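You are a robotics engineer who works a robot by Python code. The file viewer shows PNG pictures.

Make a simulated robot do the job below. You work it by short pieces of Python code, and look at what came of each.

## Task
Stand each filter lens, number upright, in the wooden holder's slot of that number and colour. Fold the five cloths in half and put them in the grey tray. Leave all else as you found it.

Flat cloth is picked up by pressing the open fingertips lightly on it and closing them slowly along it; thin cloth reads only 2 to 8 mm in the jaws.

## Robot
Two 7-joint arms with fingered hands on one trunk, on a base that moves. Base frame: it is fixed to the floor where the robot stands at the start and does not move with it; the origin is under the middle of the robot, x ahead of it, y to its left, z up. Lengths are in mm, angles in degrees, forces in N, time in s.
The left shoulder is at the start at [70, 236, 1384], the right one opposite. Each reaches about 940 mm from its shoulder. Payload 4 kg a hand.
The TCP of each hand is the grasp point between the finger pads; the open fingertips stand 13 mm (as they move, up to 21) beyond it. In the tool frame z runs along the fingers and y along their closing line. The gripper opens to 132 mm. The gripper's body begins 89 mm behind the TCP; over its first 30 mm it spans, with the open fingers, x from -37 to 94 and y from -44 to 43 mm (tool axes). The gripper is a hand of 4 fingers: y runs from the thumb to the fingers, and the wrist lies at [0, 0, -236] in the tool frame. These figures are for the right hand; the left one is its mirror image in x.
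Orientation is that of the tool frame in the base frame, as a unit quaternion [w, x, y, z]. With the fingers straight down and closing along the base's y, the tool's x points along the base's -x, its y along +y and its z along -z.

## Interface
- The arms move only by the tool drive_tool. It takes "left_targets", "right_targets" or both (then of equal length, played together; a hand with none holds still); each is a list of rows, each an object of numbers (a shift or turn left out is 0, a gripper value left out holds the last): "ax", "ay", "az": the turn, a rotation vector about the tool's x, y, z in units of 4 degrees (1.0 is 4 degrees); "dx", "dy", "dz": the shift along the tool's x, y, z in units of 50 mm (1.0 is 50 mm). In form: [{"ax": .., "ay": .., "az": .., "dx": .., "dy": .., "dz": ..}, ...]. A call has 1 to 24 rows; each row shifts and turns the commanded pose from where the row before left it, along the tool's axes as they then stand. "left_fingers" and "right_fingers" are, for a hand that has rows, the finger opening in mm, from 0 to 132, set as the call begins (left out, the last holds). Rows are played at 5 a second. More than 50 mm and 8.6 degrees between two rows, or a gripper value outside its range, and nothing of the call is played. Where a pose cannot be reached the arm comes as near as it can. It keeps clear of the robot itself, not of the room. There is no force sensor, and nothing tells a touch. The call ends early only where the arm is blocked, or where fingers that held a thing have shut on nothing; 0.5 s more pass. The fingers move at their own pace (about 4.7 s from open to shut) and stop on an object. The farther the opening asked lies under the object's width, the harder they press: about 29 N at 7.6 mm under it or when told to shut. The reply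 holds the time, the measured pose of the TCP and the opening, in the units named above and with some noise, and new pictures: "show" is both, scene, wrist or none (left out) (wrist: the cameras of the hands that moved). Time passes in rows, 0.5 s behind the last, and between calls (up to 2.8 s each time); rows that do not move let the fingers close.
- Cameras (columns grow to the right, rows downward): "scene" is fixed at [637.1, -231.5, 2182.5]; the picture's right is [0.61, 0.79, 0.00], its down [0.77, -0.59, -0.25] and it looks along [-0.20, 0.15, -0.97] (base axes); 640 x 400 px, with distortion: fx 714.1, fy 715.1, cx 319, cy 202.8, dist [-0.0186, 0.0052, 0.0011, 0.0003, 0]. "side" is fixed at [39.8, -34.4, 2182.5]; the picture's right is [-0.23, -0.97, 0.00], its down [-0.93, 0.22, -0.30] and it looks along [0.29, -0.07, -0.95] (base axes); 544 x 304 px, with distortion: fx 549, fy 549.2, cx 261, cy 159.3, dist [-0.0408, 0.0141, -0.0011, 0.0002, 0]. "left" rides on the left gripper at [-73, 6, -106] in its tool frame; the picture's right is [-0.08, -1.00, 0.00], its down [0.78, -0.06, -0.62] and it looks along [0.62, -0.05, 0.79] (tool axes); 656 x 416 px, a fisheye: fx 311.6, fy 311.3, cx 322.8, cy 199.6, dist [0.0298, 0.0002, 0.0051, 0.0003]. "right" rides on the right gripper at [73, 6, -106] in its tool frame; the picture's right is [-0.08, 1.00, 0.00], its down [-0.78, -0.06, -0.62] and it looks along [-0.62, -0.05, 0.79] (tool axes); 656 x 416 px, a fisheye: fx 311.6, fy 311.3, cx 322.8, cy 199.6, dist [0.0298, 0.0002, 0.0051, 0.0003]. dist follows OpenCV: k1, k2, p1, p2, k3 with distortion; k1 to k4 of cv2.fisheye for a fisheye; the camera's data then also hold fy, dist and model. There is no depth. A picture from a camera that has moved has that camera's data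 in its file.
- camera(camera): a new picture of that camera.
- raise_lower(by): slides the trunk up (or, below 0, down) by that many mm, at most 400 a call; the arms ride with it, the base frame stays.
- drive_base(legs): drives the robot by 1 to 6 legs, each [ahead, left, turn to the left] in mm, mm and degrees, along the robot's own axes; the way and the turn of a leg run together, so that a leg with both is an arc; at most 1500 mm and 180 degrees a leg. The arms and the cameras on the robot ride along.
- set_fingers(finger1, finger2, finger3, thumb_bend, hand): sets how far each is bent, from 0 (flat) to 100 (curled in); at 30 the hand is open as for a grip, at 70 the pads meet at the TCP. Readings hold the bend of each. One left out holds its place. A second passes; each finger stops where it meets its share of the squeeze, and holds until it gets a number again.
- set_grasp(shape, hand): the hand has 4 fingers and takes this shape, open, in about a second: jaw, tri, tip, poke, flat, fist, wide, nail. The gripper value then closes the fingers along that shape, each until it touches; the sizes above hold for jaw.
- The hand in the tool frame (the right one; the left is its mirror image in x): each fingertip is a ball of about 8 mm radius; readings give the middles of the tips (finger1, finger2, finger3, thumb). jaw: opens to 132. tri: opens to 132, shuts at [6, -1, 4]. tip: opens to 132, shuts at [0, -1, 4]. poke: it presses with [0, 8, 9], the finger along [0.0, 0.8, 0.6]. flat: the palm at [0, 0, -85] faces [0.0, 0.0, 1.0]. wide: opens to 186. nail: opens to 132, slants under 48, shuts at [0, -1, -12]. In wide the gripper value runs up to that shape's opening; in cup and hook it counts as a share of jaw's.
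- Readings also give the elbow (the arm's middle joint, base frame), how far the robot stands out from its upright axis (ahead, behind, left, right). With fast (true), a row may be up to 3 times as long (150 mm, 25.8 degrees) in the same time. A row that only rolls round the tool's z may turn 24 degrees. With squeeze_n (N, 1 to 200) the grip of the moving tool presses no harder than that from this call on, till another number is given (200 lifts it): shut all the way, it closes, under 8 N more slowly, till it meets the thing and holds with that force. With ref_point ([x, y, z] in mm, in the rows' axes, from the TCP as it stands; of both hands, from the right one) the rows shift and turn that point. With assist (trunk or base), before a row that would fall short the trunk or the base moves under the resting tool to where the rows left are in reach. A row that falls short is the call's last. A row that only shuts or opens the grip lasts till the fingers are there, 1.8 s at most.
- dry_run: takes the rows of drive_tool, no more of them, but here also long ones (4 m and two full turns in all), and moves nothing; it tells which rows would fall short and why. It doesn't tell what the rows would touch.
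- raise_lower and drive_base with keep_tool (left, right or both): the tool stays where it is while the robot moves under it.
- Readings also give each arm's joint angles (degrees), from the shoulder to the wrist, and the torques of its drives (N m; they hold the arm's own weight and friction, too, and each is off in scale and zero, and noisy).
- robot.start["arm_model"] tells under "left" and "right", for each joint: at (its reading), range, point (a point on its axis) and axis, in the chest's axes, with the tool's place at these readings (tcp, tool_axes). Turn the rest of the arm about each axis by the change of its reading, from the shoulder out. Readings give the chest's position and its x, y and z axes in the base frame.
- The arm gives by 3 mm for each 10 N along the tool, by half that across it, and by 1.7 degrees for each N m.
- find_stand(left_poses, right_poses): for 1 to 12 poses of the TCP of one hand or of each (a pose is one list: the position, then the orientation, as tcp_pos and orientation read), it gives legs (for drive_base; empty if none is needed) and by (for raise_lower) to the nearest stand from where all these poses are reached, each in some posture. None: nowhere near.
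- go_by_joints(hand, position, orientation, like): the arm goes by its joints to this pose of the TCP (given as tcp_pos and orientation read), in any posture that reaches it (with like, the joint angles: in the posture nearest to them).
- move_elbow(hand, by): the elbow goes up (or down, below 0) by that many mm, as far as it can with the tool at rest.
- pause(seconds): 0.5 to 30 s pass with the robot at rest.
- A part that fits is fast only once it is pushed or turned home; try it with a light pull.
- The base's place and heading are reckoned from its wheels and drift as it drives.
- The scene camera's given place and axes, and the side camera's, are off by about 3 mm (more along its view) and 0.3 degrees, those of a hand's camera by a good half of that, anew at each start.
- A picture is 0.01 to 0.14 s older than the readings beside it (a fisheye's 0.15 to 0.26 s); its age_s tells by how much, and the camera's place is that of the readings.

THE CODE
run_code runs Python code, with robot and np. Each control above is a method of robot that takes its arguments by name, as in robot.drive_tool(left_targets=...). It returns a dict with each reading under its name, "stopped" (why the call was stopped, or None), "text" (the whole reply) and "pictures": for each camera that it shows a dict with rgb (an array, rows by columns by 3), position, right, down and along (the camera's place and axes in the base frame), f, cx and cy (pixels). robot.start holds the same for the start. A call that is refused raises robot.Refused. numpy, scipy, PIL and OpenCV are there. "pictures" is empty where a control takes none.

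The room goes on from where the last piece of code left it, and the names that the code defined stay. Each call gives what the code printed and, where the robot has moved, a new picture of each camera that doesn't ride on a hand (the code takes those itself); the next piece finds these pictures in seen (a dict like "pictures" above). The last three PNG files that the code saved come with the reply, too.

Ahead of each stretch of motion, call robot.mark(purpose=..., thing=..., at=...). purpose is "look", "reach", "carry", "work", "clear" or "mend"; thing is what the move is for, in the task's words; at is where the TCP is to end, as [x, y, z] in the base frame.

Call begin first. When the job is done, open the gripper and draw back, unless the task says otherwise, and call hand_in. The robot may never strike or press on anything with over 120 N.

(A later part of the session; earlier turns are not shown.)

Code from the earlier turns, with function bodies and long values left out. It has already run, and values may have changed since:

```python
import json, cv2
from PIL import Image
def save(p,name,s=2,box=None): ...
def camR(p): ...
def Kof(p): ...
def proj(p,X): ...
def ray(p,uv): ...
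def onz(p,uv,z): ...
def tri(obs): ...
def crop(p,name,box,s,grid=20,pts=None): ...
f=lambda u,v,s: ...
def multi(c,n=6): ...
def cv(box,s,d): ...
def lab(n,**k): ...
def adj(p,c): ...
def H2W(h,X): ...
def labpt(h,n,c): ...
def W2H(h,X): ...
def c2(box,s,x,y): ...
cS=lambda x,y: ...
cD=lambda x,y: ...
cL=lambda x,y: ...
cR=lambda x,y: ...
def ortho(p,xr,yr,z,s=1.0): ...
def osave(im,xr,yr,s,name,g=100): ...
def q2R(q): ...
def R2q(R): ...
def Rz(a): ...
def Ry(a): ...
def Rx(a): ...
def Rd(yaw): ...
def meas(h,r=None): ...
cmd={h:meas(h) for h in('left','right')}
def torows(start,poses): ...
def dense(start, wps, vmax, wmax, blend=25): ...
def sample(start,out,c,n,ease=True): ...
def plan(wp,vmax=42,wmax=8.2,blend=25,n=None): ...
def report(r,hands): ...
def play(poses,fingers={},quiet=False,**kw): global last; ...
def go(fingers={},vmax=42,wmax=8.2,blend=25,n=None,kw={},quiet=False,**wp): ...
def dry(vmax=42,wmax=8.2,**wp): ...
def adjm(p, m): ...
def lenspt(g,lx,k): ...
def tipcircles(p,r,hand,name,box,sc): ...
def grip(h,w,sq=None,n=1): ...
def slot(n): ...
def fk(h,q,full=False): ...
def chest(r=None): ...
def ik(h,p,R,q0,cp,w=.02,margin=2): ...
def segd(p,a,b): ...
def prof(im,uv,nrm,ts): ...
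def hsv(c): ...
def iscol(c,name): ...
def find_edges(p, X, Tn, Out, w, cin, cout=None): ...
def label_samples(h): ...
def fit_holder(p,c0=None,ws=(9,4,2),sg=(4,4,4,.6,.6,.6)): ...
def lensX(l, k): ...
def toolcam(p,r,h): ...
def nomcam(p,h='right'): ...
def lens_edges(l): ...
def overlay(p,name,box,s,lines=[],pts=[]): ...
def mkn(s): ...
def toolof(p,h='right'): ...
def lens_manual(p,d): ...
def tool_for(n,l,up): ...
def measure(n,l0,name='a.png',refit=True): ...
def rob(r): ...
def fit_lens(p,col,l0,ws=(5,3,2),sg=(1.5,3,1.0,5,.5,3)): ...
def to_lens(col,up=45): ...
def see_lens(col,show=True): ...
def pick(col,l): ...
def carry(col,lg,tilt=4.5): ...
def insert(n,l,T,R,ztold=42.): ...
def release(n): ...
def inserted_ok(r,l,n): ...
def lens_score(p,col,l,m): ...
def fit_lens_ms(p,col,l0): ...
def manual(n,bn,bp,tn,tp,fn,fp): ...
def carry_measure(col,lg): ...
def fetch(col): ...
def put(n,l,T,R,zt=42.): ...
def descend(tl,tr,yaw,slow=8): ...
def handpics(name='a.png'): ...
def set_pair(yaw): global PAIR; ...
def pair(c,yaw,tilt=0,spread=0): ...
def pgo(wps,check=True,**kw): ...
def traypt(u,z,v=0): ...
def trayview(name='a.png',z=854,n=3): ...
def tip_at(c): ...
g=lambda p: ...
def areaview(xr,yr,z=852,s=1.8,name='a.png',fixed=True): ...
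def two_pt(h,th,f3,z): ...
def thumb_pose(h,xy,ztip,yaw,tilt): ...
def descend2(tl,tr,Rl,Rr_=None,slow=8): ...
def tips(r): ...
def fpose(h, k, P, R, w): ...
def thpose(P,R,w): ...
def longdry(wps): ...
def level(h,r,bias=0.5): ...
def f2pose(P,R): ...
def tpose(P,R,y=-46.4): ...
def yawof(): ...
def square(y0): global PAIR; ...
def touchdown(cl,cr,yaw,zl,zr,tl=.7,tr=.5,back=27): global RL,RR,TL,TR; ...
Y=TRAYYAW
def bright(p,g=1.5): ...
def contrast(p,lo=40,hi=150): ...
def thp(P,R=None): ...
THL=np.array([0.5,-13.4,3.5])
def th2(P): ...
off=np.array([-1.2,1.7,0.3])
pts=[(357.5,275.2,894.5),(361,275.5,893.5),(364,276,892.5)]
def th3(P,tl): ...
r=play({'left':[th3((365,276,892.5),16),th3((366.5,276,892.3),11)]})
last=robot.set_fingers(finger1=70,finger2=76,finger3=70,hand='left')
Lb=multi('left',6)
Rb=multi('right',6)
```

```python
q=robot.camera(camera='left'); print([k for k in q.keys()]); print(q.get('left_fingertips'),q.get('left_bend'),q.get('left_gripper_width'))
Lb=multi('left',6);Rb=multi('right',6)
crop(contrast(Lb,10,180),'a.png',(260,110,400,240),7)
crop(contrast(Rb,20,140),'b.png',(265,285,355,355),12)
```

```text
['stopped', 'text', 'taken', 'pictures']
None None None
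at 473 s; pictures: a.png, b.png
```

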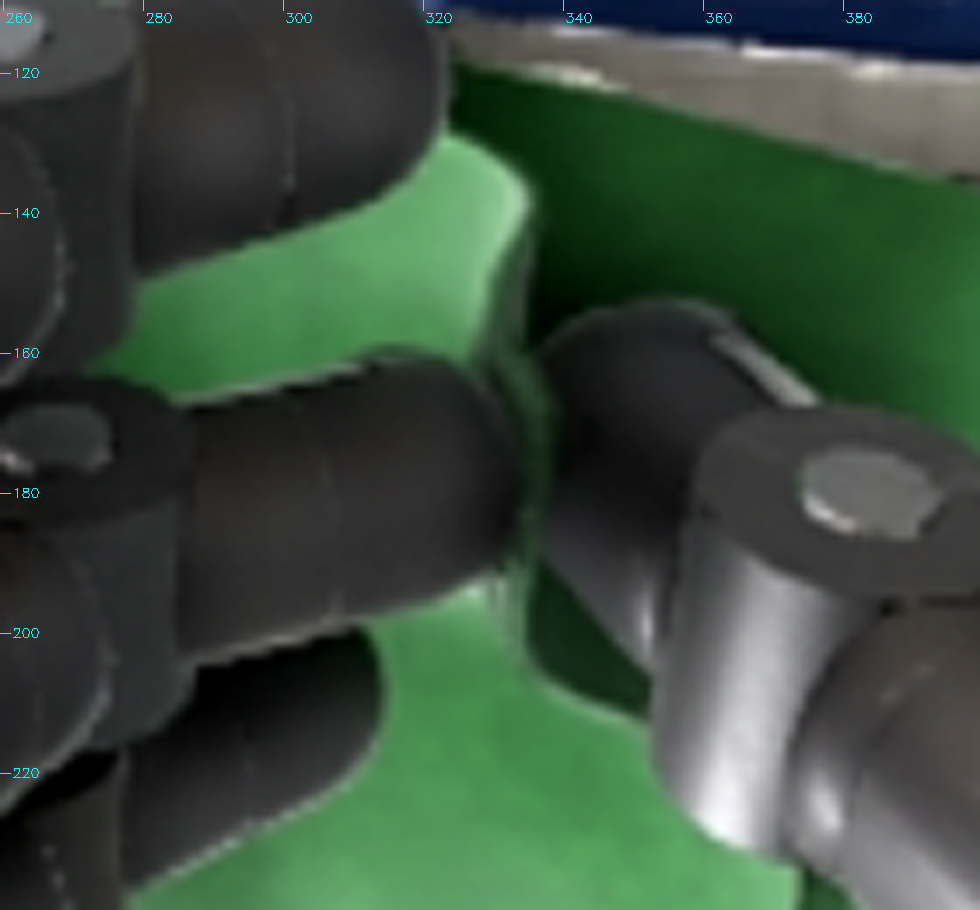

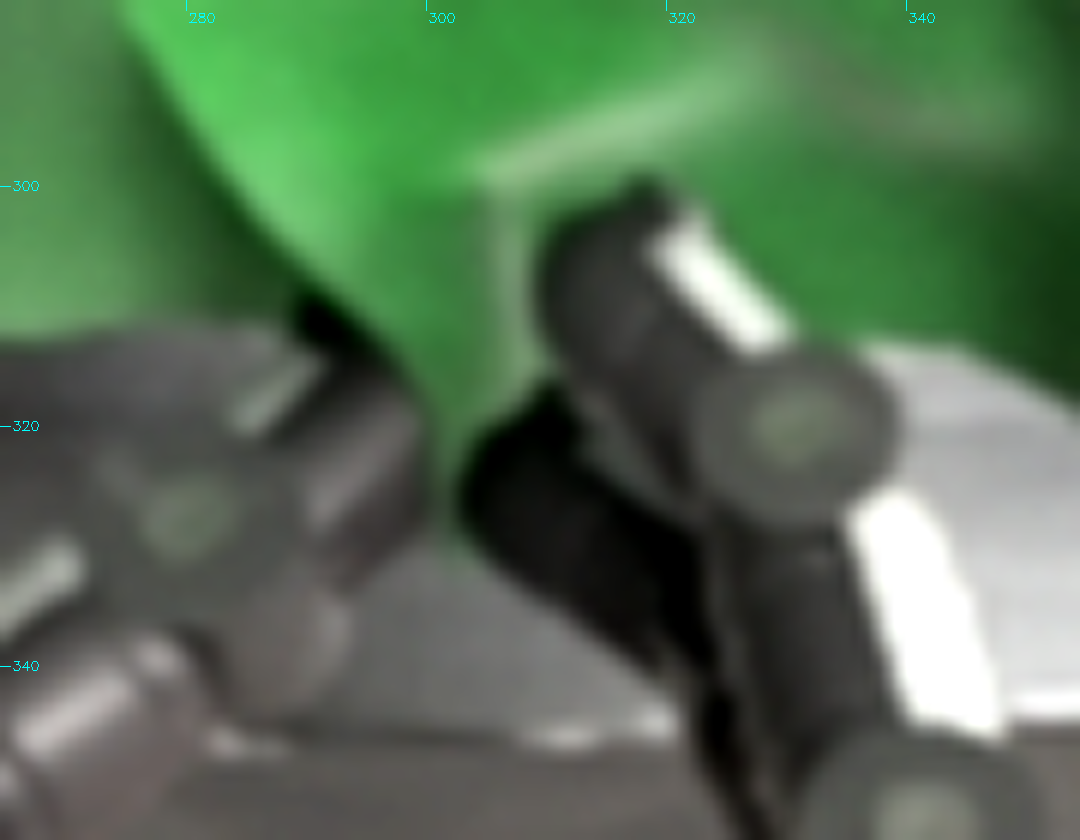

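```python
robot.mark(purpose='work',thing='green cloth',at=[398,278,897])
ps=[th3(p,tl) for p,tl in(((368.5,276,895),12),((375,276.5,899),13),((383,277,901),14.5),((391,277.5,900),16),((398,278,897),17),((402,278,895),18))]
r=play({'left':ps}); tips(r); print(r['left_bend'])
Lb,Rb,Sn=trayview('a.png',z=876,n=4); handpics('b.png');
```

```text
left t 474.8 pos [389.5 277.7 902.6] err [ 0.37 -1.75 -0.17] [ 0.32 -0.16 -0.14] w 17.3 J [86.2, -14.4, -113.4, 60.1, -72.2, 25.1, -11.5]
left [[-23.5, 8.8, 6.5], [-0.4, 1.2, -1.0], [23.1, 7.6, 5.3], [0.1, -15.6, 4.0]] world [[377.7, 300.5, 899.2], [388.6, 278.0, 903.9], [382.1, 254.1, 899.8], [403.1, 278.5, 894.0]]
right [[23.6, 7.5, 4.5], [-0.1, 8.8, 4.7], [-22.9, 8.2, 5.4], [-0.1, -42.0, 3.9]] world [[334.9, 51.3, 939.4], [332.1, 74.9, 939.2], [331.3, 97.7, 938.5], [382.8, 77.9, 940.1]]
[70.0, 74.0, 70.0, 68.0]
at 476 s; pictures: scene, side, a.png, b.png
```

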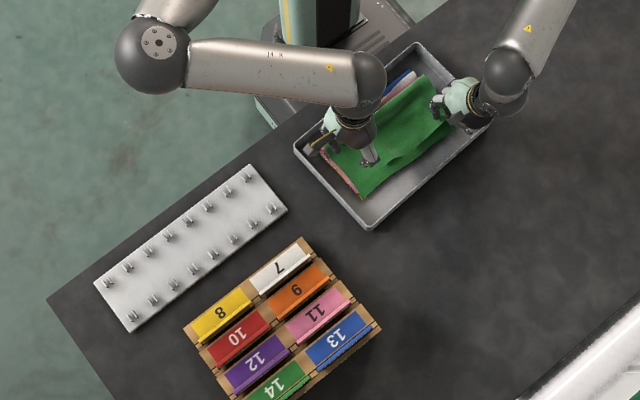

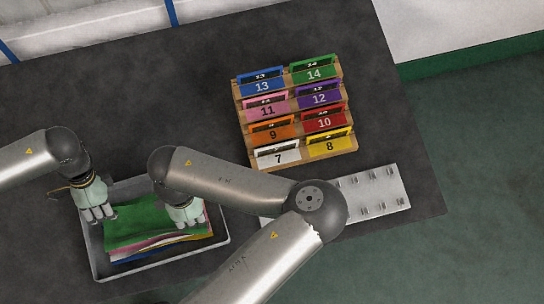

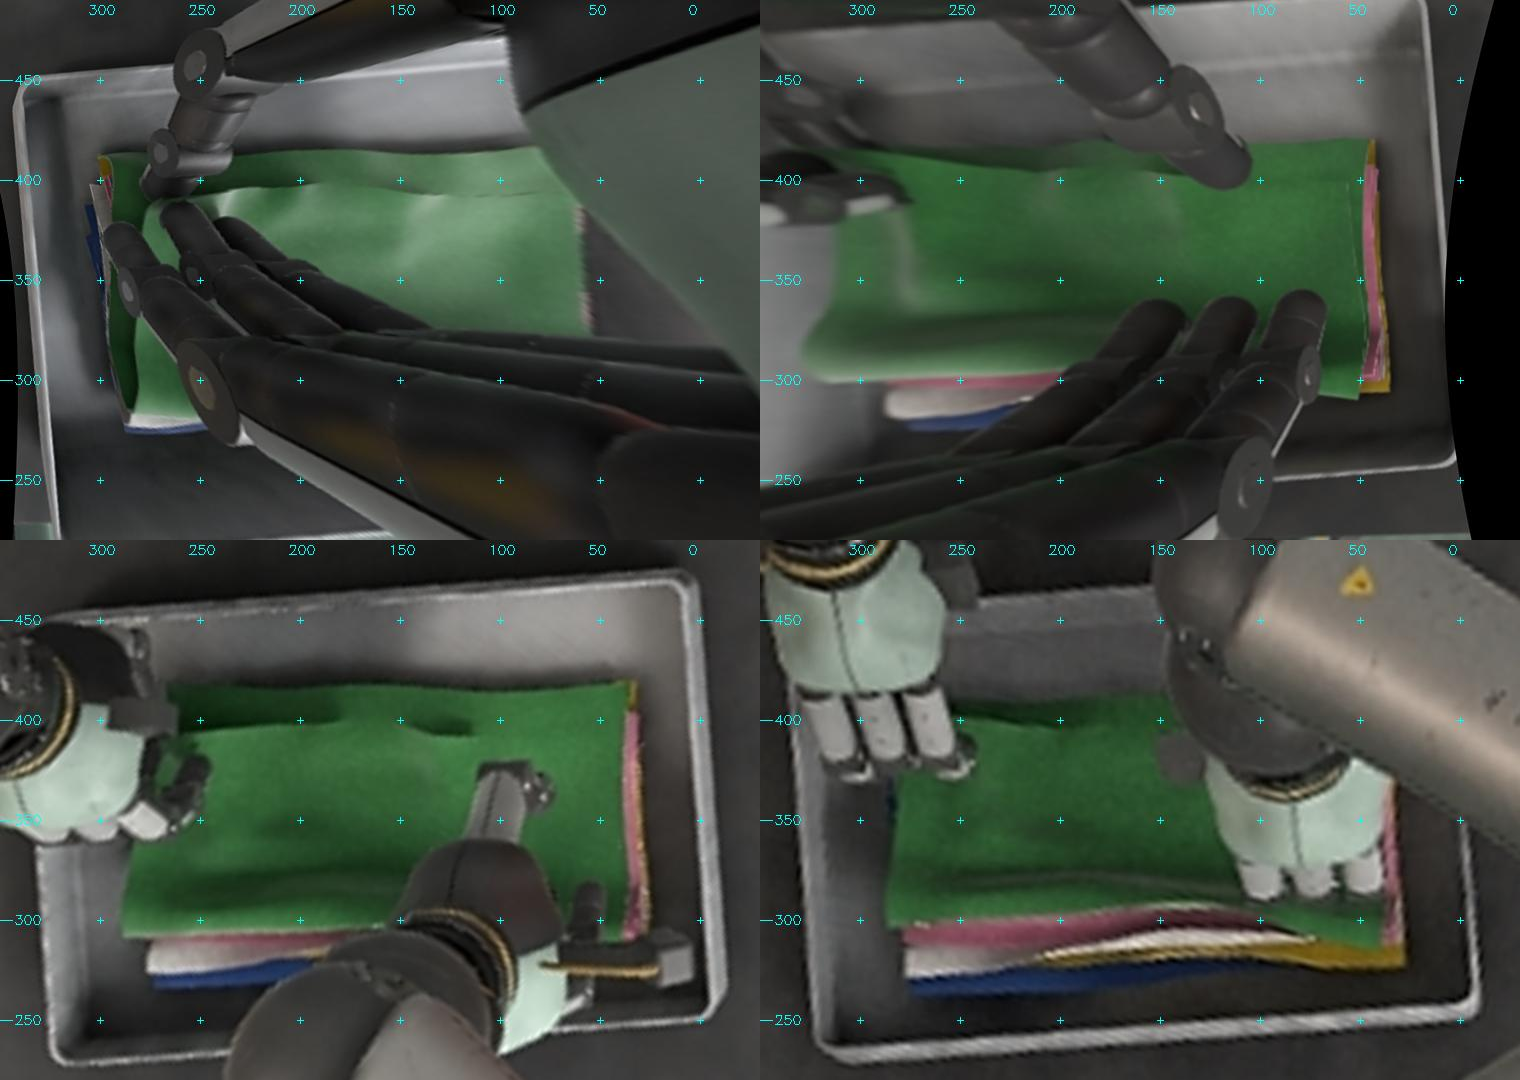

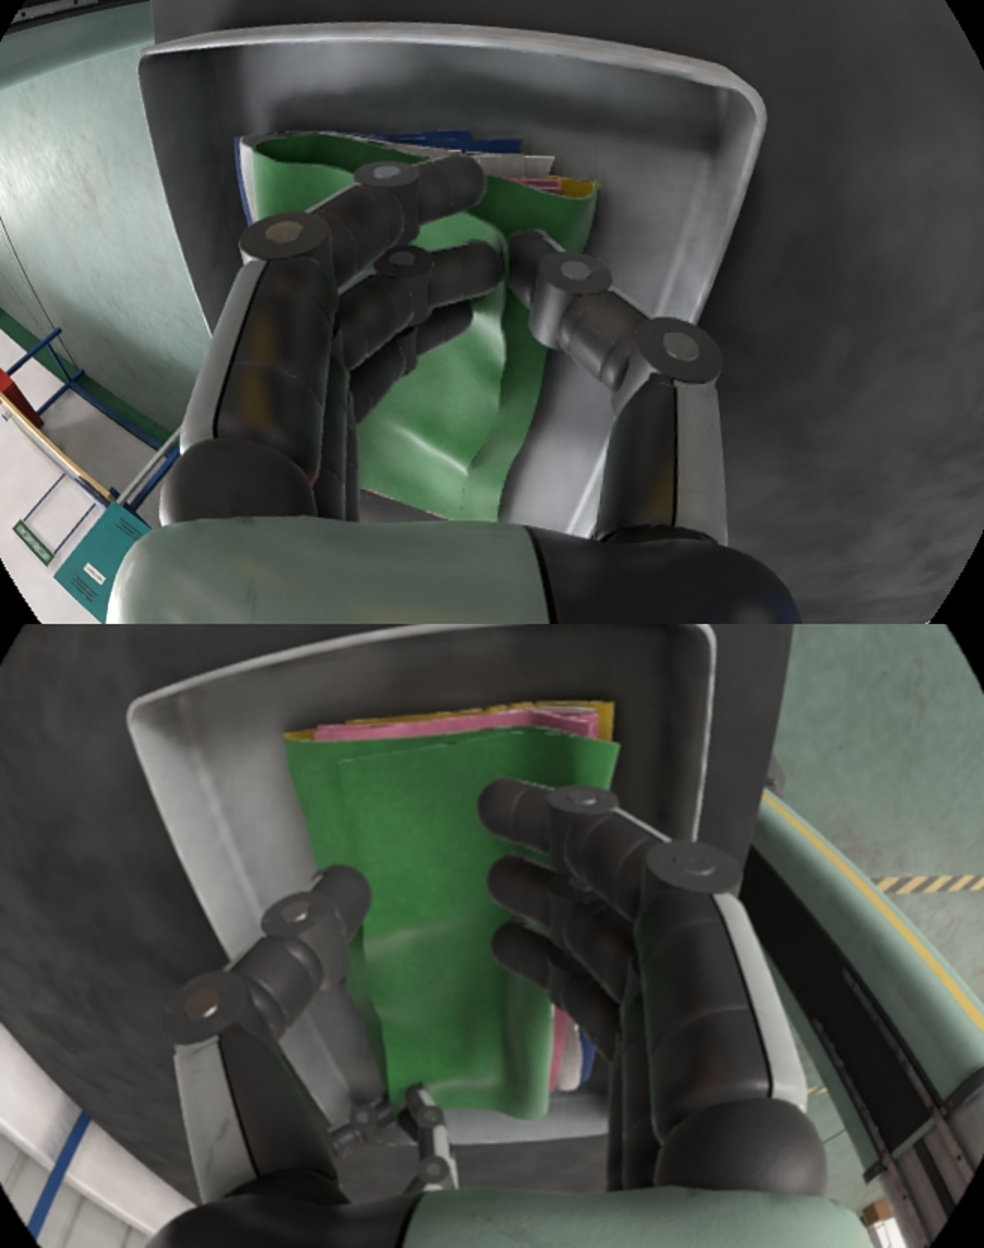

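```python
robot.mark(purpose='work',thing='green cloth',at=[400,283,897])
ps=[th3(p,tl) for p,tl in(((405,280,894),19),((410,283,891.5),20),((413,285,888.5),20))]
r=play({'left':ps}); tips(r)
Lb,Rb,Sn=trayview('a.png',z=876,n=4); handpics('b.png');
```

```text
left t 477.5 pos [400.7 285.2 896.5] err [ 0.3  -1.26 -0.17] [ 0.55 -0.18 -0.17] w 17.3 J [85.5, -16.2, -116.3, 53.7, -72.7, 29.7, -16.0]
left [[-23.5, 8.8, 6.5], [-0.4, 1.2, -1.0], [23.1, 7.6, 5.3], [0.1, -15.6, 4.0]] world [[388.8, 308.0, 893.6], [399.9, 285.5, 897.9], [393.2, 261.6, 893.9], [414.0, 286.0, 887.5]]
right [[23.6, 7.5, 4.5], [-0.1, 8.8, 4.7], [-22.9, 8.2, 5.4], [-0.1, -42.0, 3.9]] world [[334.8, 51.5, 939.4], [332.0, 75.1, 939.2], [331.2, 97.9, 938.5], [382.7, 78.1, 940.1]]
at 478 s; pictures: scene, side, a.png, b.png
```

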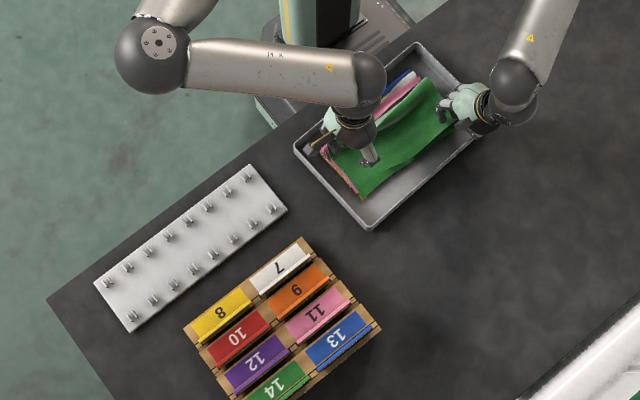

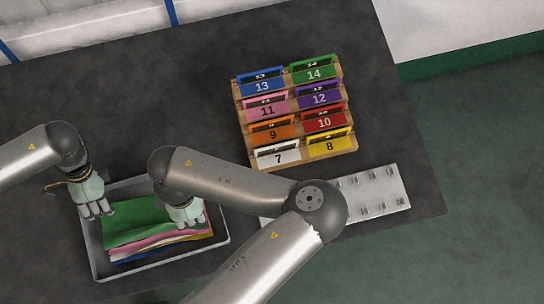

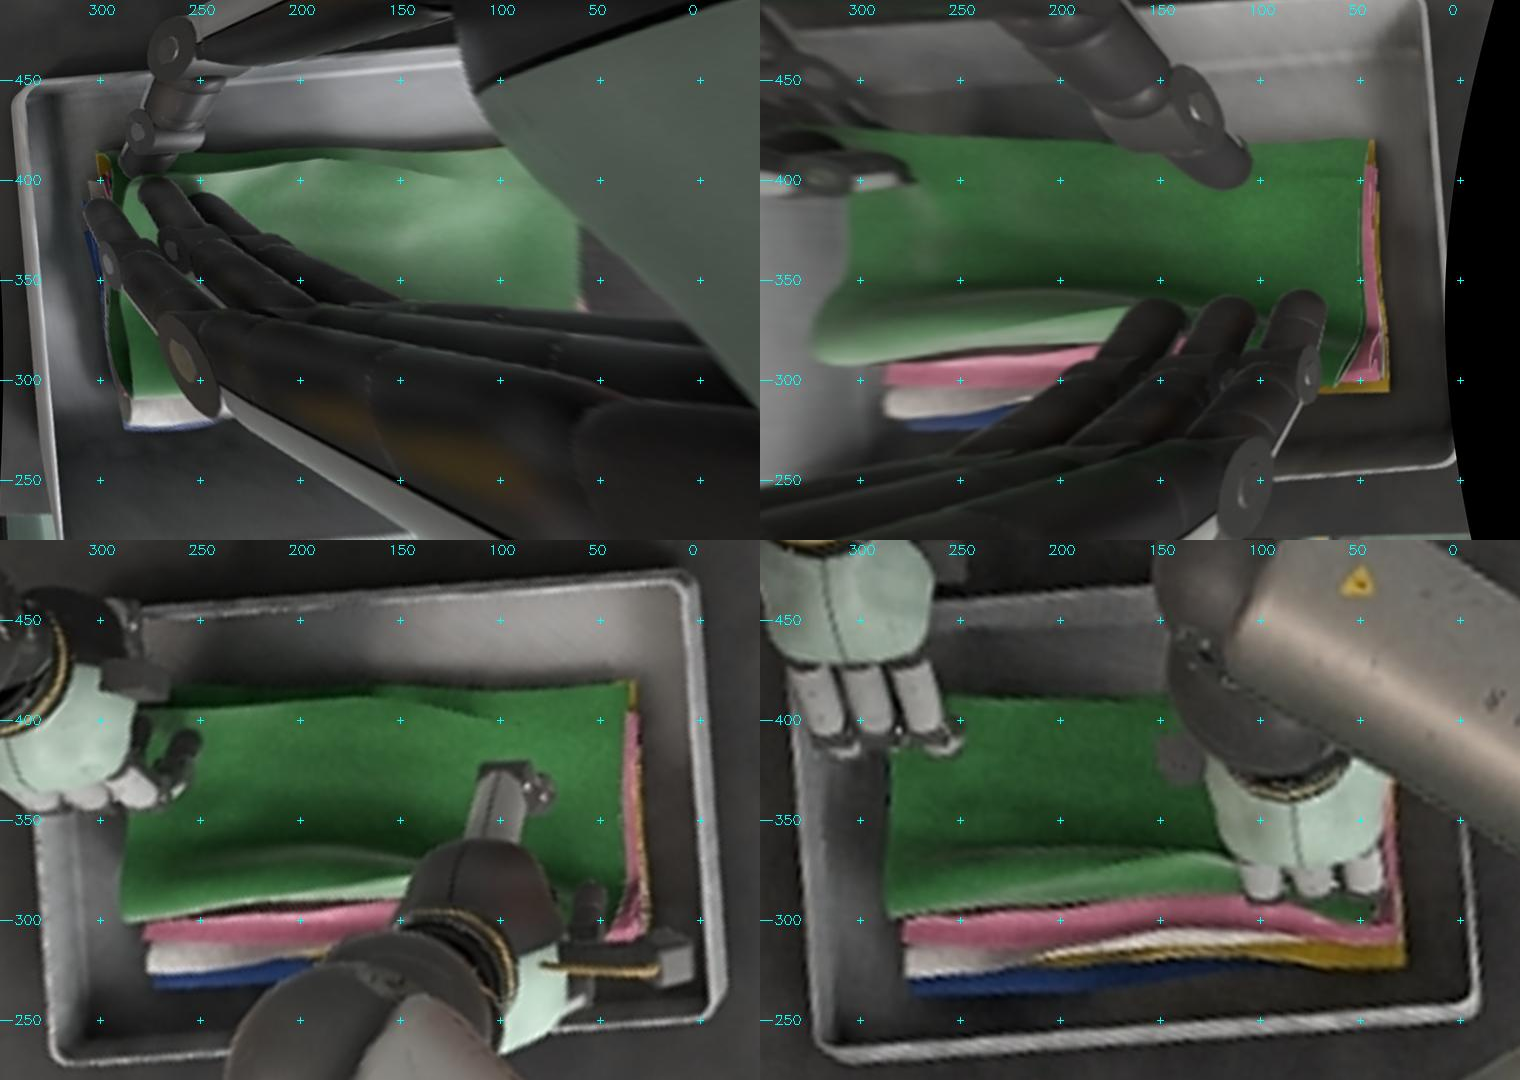

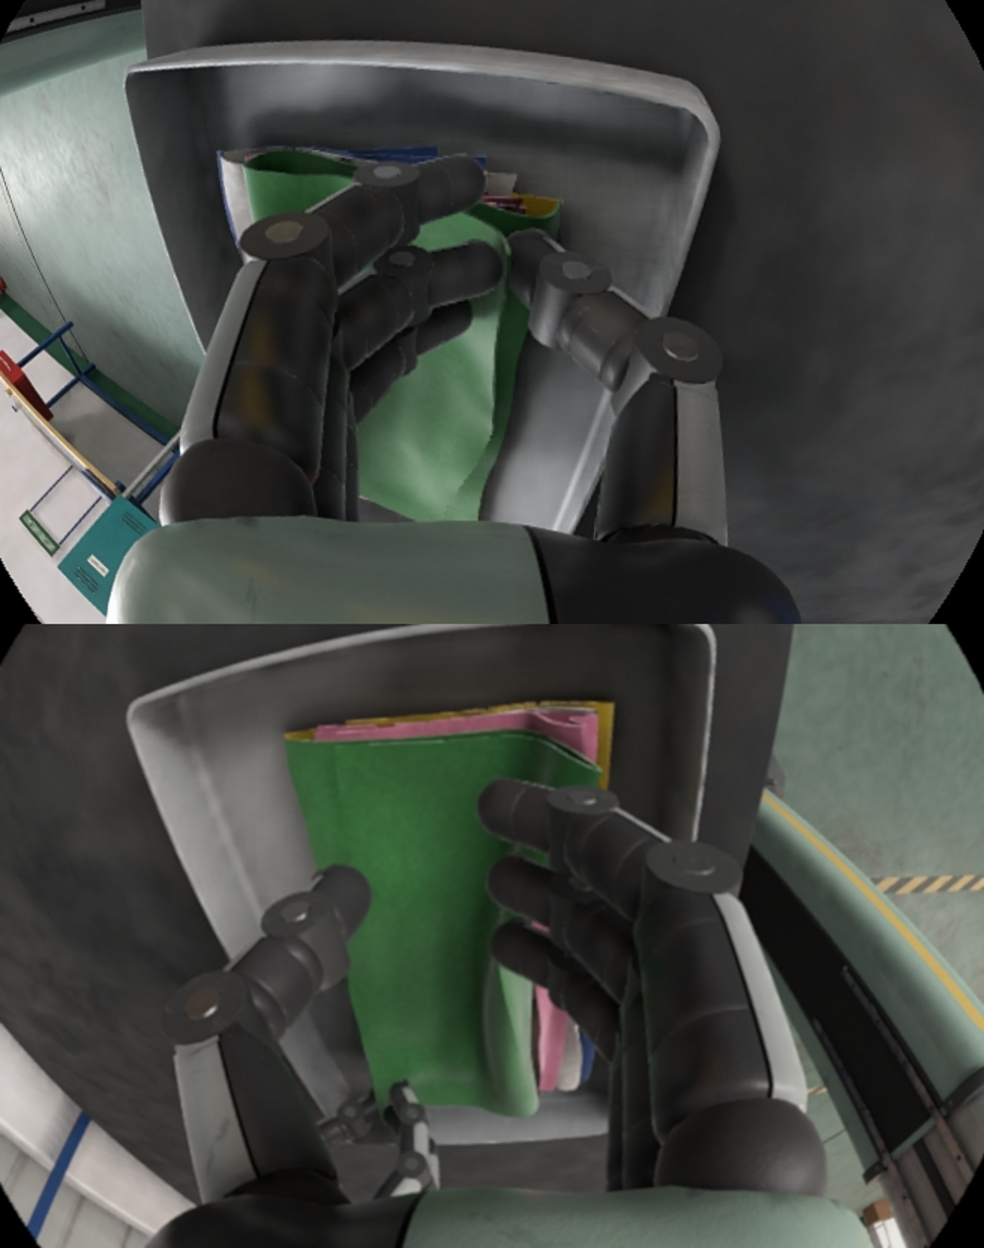

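```python
print(cmd)
print(meas('left'), meas('right'))
```

```text
{'left': (array([400.4 , 286.46, 896.67]), array([[ 0.06, -0.94, -0.34],
       [-1.  , -0.06, -0.02],
       [ 0.  ,  0.34, -0.94]])), 'right': (array([339.72,  74.26, 944.  ]), array([[ 0.06, -1.  , -0.  ],
       [-1.  , -0.06, -0.  ],
       [-0.  ,  0.  , -1.  ]]))}
(array([400.7, 285.2, 896.5]), array([[ 0.06, -0.94, -0.34],
       [-1.  , -0.06, -0.01],
       [-0.01,  0.34, -0.94]])) (array([340.8,  75.5, 943.9]), array([[ 0.06, -1.  ,  0.  ],
       [-1.  , -0.06, -0.  ],
       [ 0.  , -0.  , -1.  ]]))
at 478 s; pictures: none, as the robot has not moved
```

```python
robot.mark(purpose='clear',thing='green cloth',at=[410,282,928])
r=robot.set_fingers(finger1=55,finger2=55,finger3=55,hand='left'); last=r
print(r['text'][:900])
Lb,Rb=handpics('a.png')
```

```text
time_s: 479.0
left_tcp_pos: [400.9, 285.4, 896.5]
left_orientation: [0.122, 0.719, -0.674, -0.121]
left_gripper_width: 35.6
left_shape: fingers
left_bend: [56.0, 56.0, 55.0, 68.0]
left_fingertips: [[-23.1, 32.6, 5.5], [0.5, 31.5, 5.0], [22.9, 32.2, 5.1], [0.3, -12.7, 4.1]]
left_joint angles: [85.5, -16.2, -116.3, 53.8, -72.7, 29.7, -15.9]
left_joint torques: [23.85, 1.16, 4.81, -2.17, -0.21, 0.54, 0.14]
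left_elbow: [337.8, 509.0, 1300.0]
right_tcp_pos: [340.9, 75.4, 943.9]
right_orientation: [0.0, 0.728, -0.685, 0.001]
right_gripper_width: 40.0
right_shape: fingers
right_bend: [70.0, 69.0, 70.0, 50.0]
right_fingertips: [[23.6, 7.5, 4.5], [-0.1, 8.8, 4.7], [-22.9, 8.2, 5.4], [-0.1, -42.0, 3.9]]
right_joint angles: [100.1, 65.4, -119.2, 125.9, -71.2, -8.4, -34.7]
right_joint torques: [12.16, -2.32, 7.17, 1.2, 0.0, -0.13, 0.15]
right_elbow: [193.1, -144.9, 1354.0]
trunk travel left (down, u
at 479 s; pictures: scene, side, a.png
```

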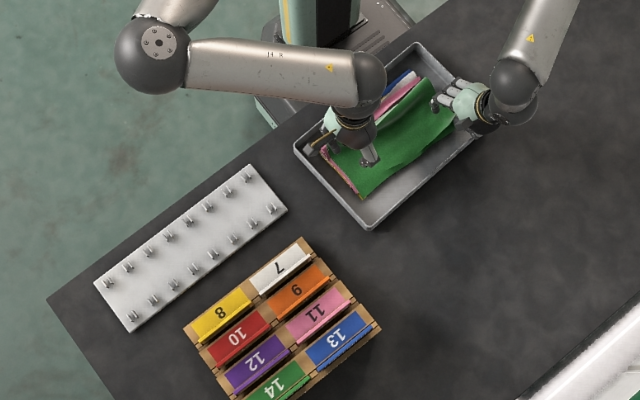

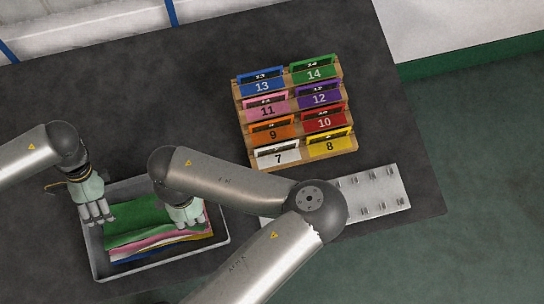

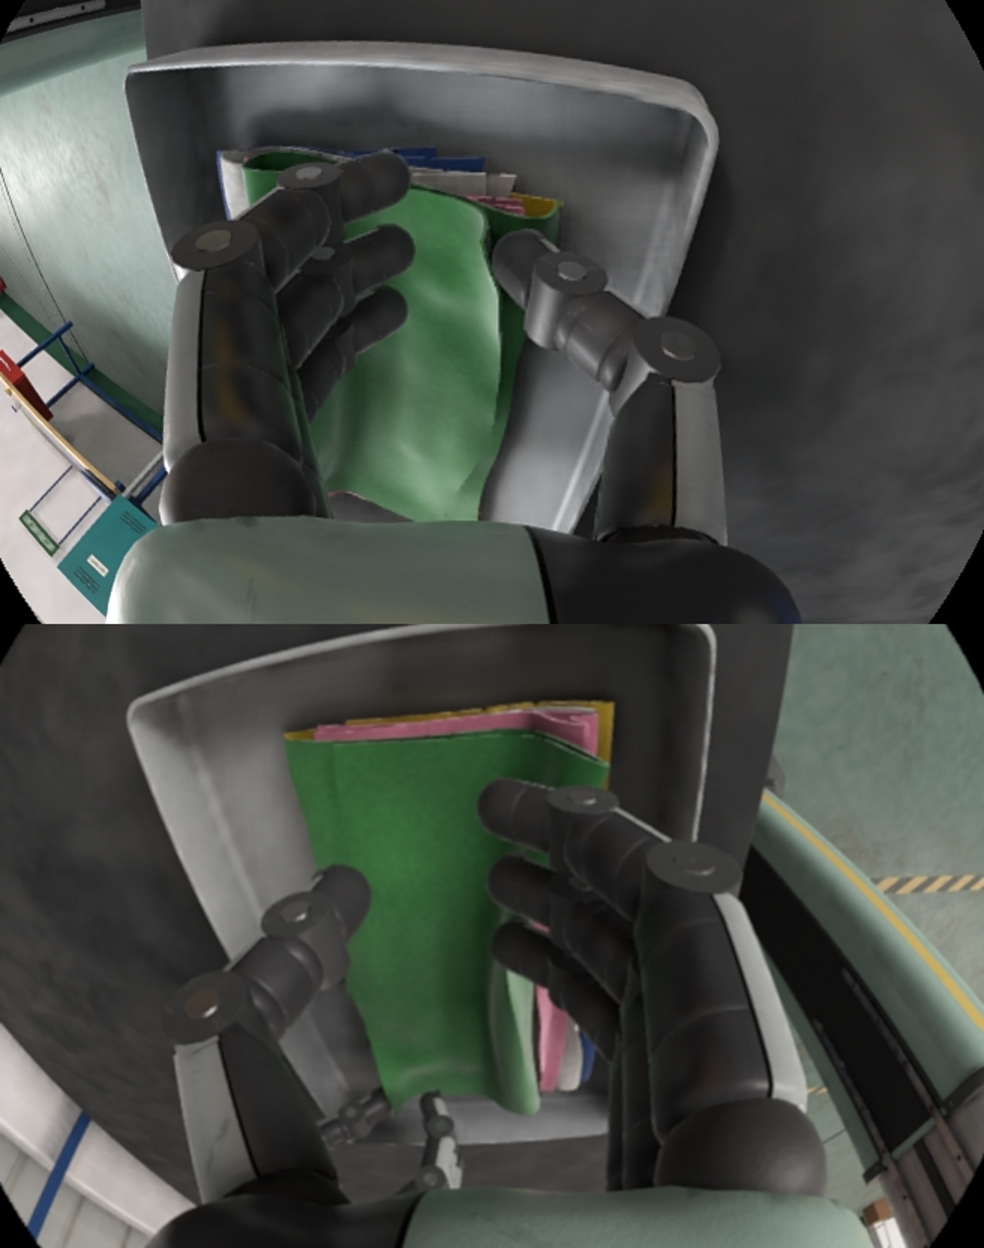

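```python
play({'left':[th3((419,285,890),20),th3((425,284,895),19),th3((428,283,908),16),th3((428,282,928),12)]})
Lb,Rb=handpics('a.png')
trayview('b.png',z=875)
```

```text
left t 480.2 pos [415.  282.5 934.5] err [ 0.59 -0.9  -0.01] [ 0.29 -0.05 -0.15] w 36.0 J [90.6, -12.3, -111.1, 64.8, -72.9, 20.9, -9.1]
at 480 s; pictures: scene, side, a.png, b.png
```

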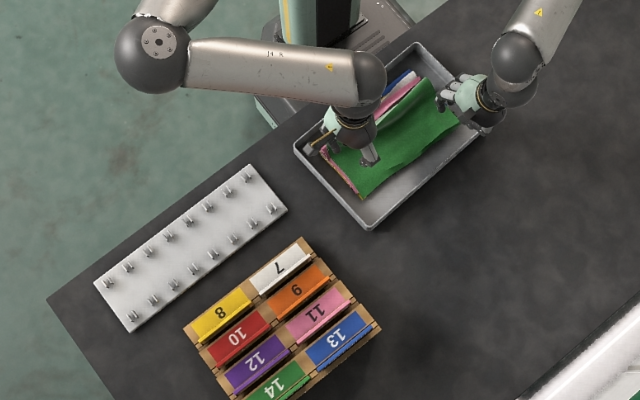

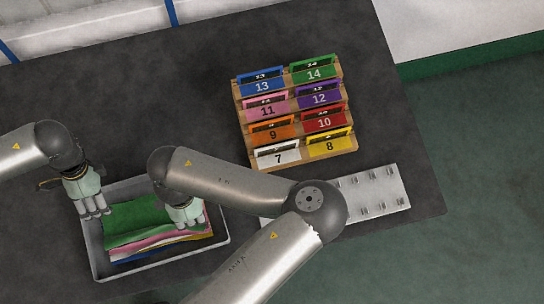

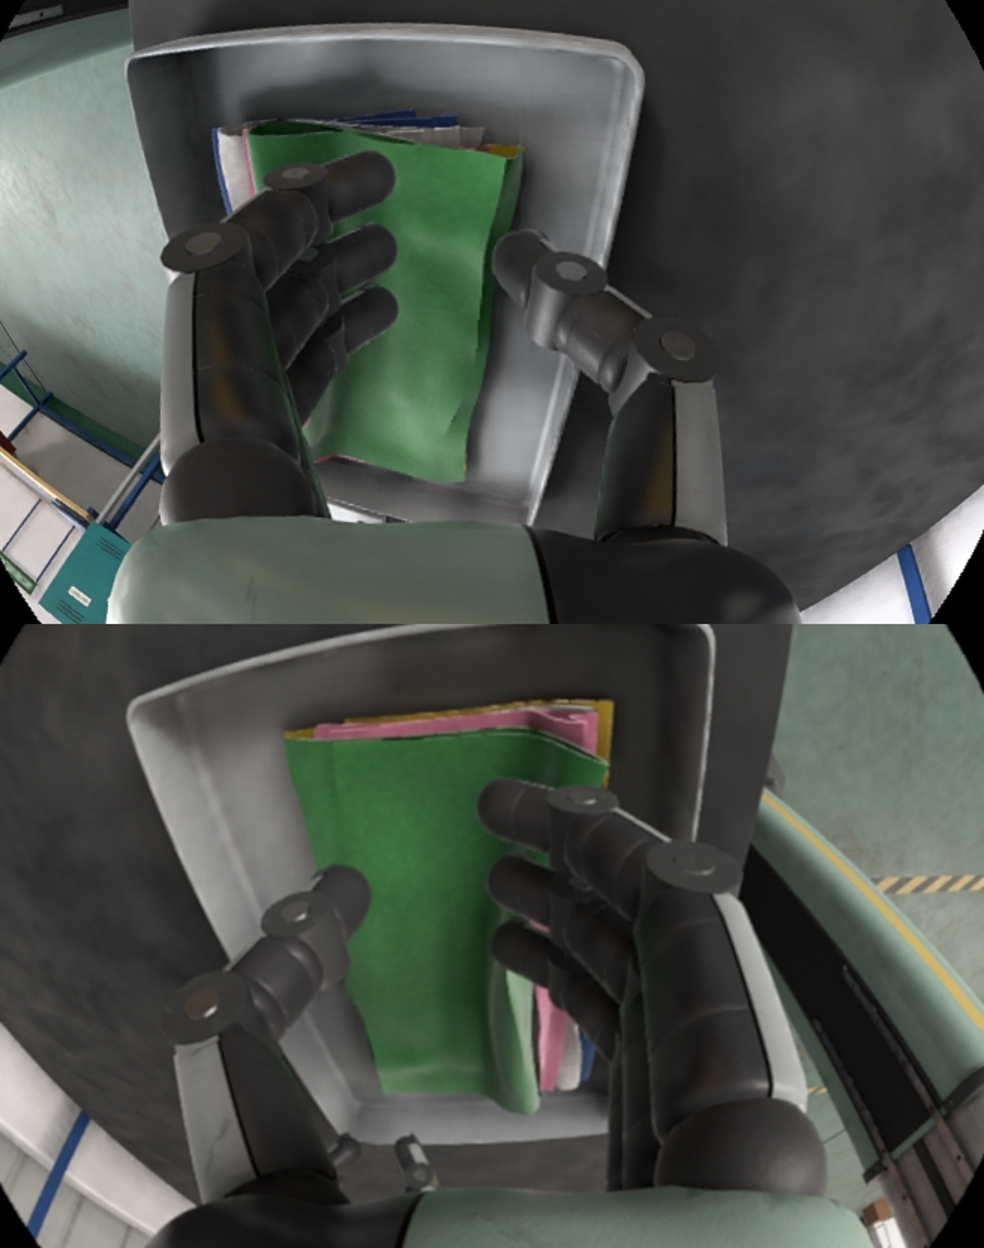

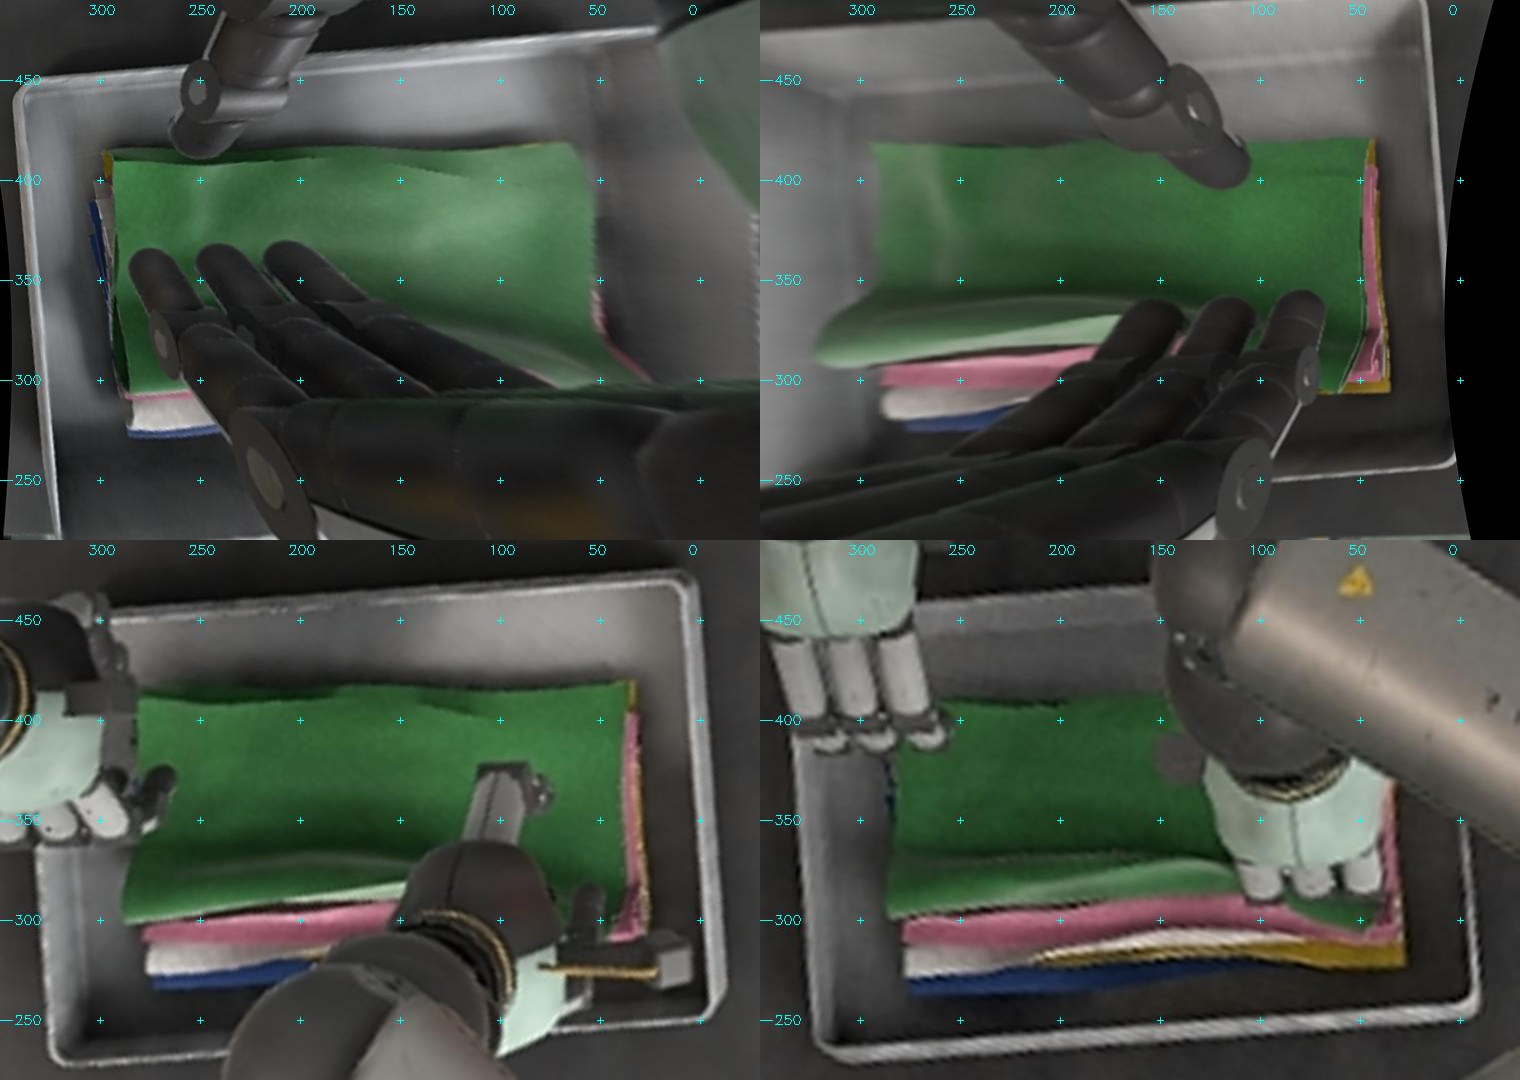

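```python
RL=Rz(Y)@Ry(5)@Rd(90); RR=Rz(Y)@Rd(90)
wp=dict(left=[(np.array([418,300,985.]),Rz(Y)@Ry(9)@Rd(90)),(np.array([430,430,1050.]),RL)],right=[(np.array([350,75,990.]),RR),(np.array([400,90,1060.]),RR)])
P=plan(wp,42,8.2,25,None)
a={h+'_targets':torows(cmd[h],ps) for h,ps in P.items()}
print({h:len(v) for h,v in P.items()})
print(robot.dry_run(**a)['text'])
```

```text
{'left': 7, 'right': 7}
every row is in reach
left fingertips at the last pose, as now bent (base frame): [[397.0, 448.0, 1049.0], [399.0, 425.0, 1049.0], [399.0, 402.0, 1049.0], [443.0, 428.0, 1046.0]]
right fingertips at the last pose, as now bent (base frame): [[395.0, 68.0, 1055.0], [392.0, 91.0, 1054.0], [392.0, 114.0, 1055.0], [443.0, 94.0, 1056.0]]
at 480 s; pictures: scene, side
```

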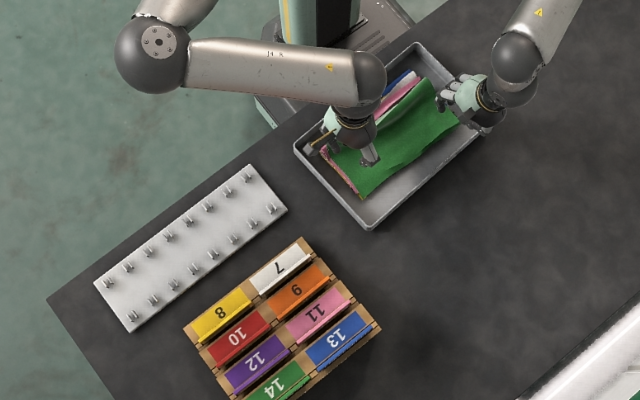

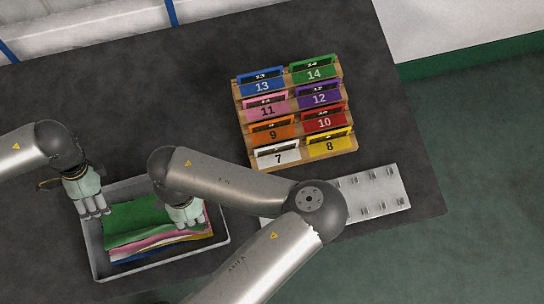

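```python
robot.mark(purpose='clear',thing='cloths in the grey tray',at=[430,430,1050])
r=play(P,fingers={'left':100,'right':100})
Lb,Rb=handpics('a.png')
trayview('b.png',z=875)
S=multi('scene',4); D=multi('side',4)
im=np.vstack([cv2.resize(S['rgb'],(1600,1000),interpolation=cv2.INTER_CUBIC),cv2.resize(D['rgb'],(1600,894),interpolation=cv2.INTER_CUBIC)])
Image.fromarray(im).save('c.png')
```

```text
left t 482.1 pos [ 430.5  427.7 1050.7] err [ 0.5 -2.3  0.7] [ 0.47  0.21 -0.15] w 99.4 J [110.0, 12.9, -112.0, 98.6, -70.6, 21.7, -2.5]
right t 482.1 pos [ 401.3   91.  1059.4] err [ 1.3  1.  -0.6] [0.16 0.01 0.03] w 98.3 J [120.5, 57.2, -122.1, 120.4, -76.7, 10.6, -32.9]
at 482 s; pictures: scene, side, a.png, b.png, c.png
```

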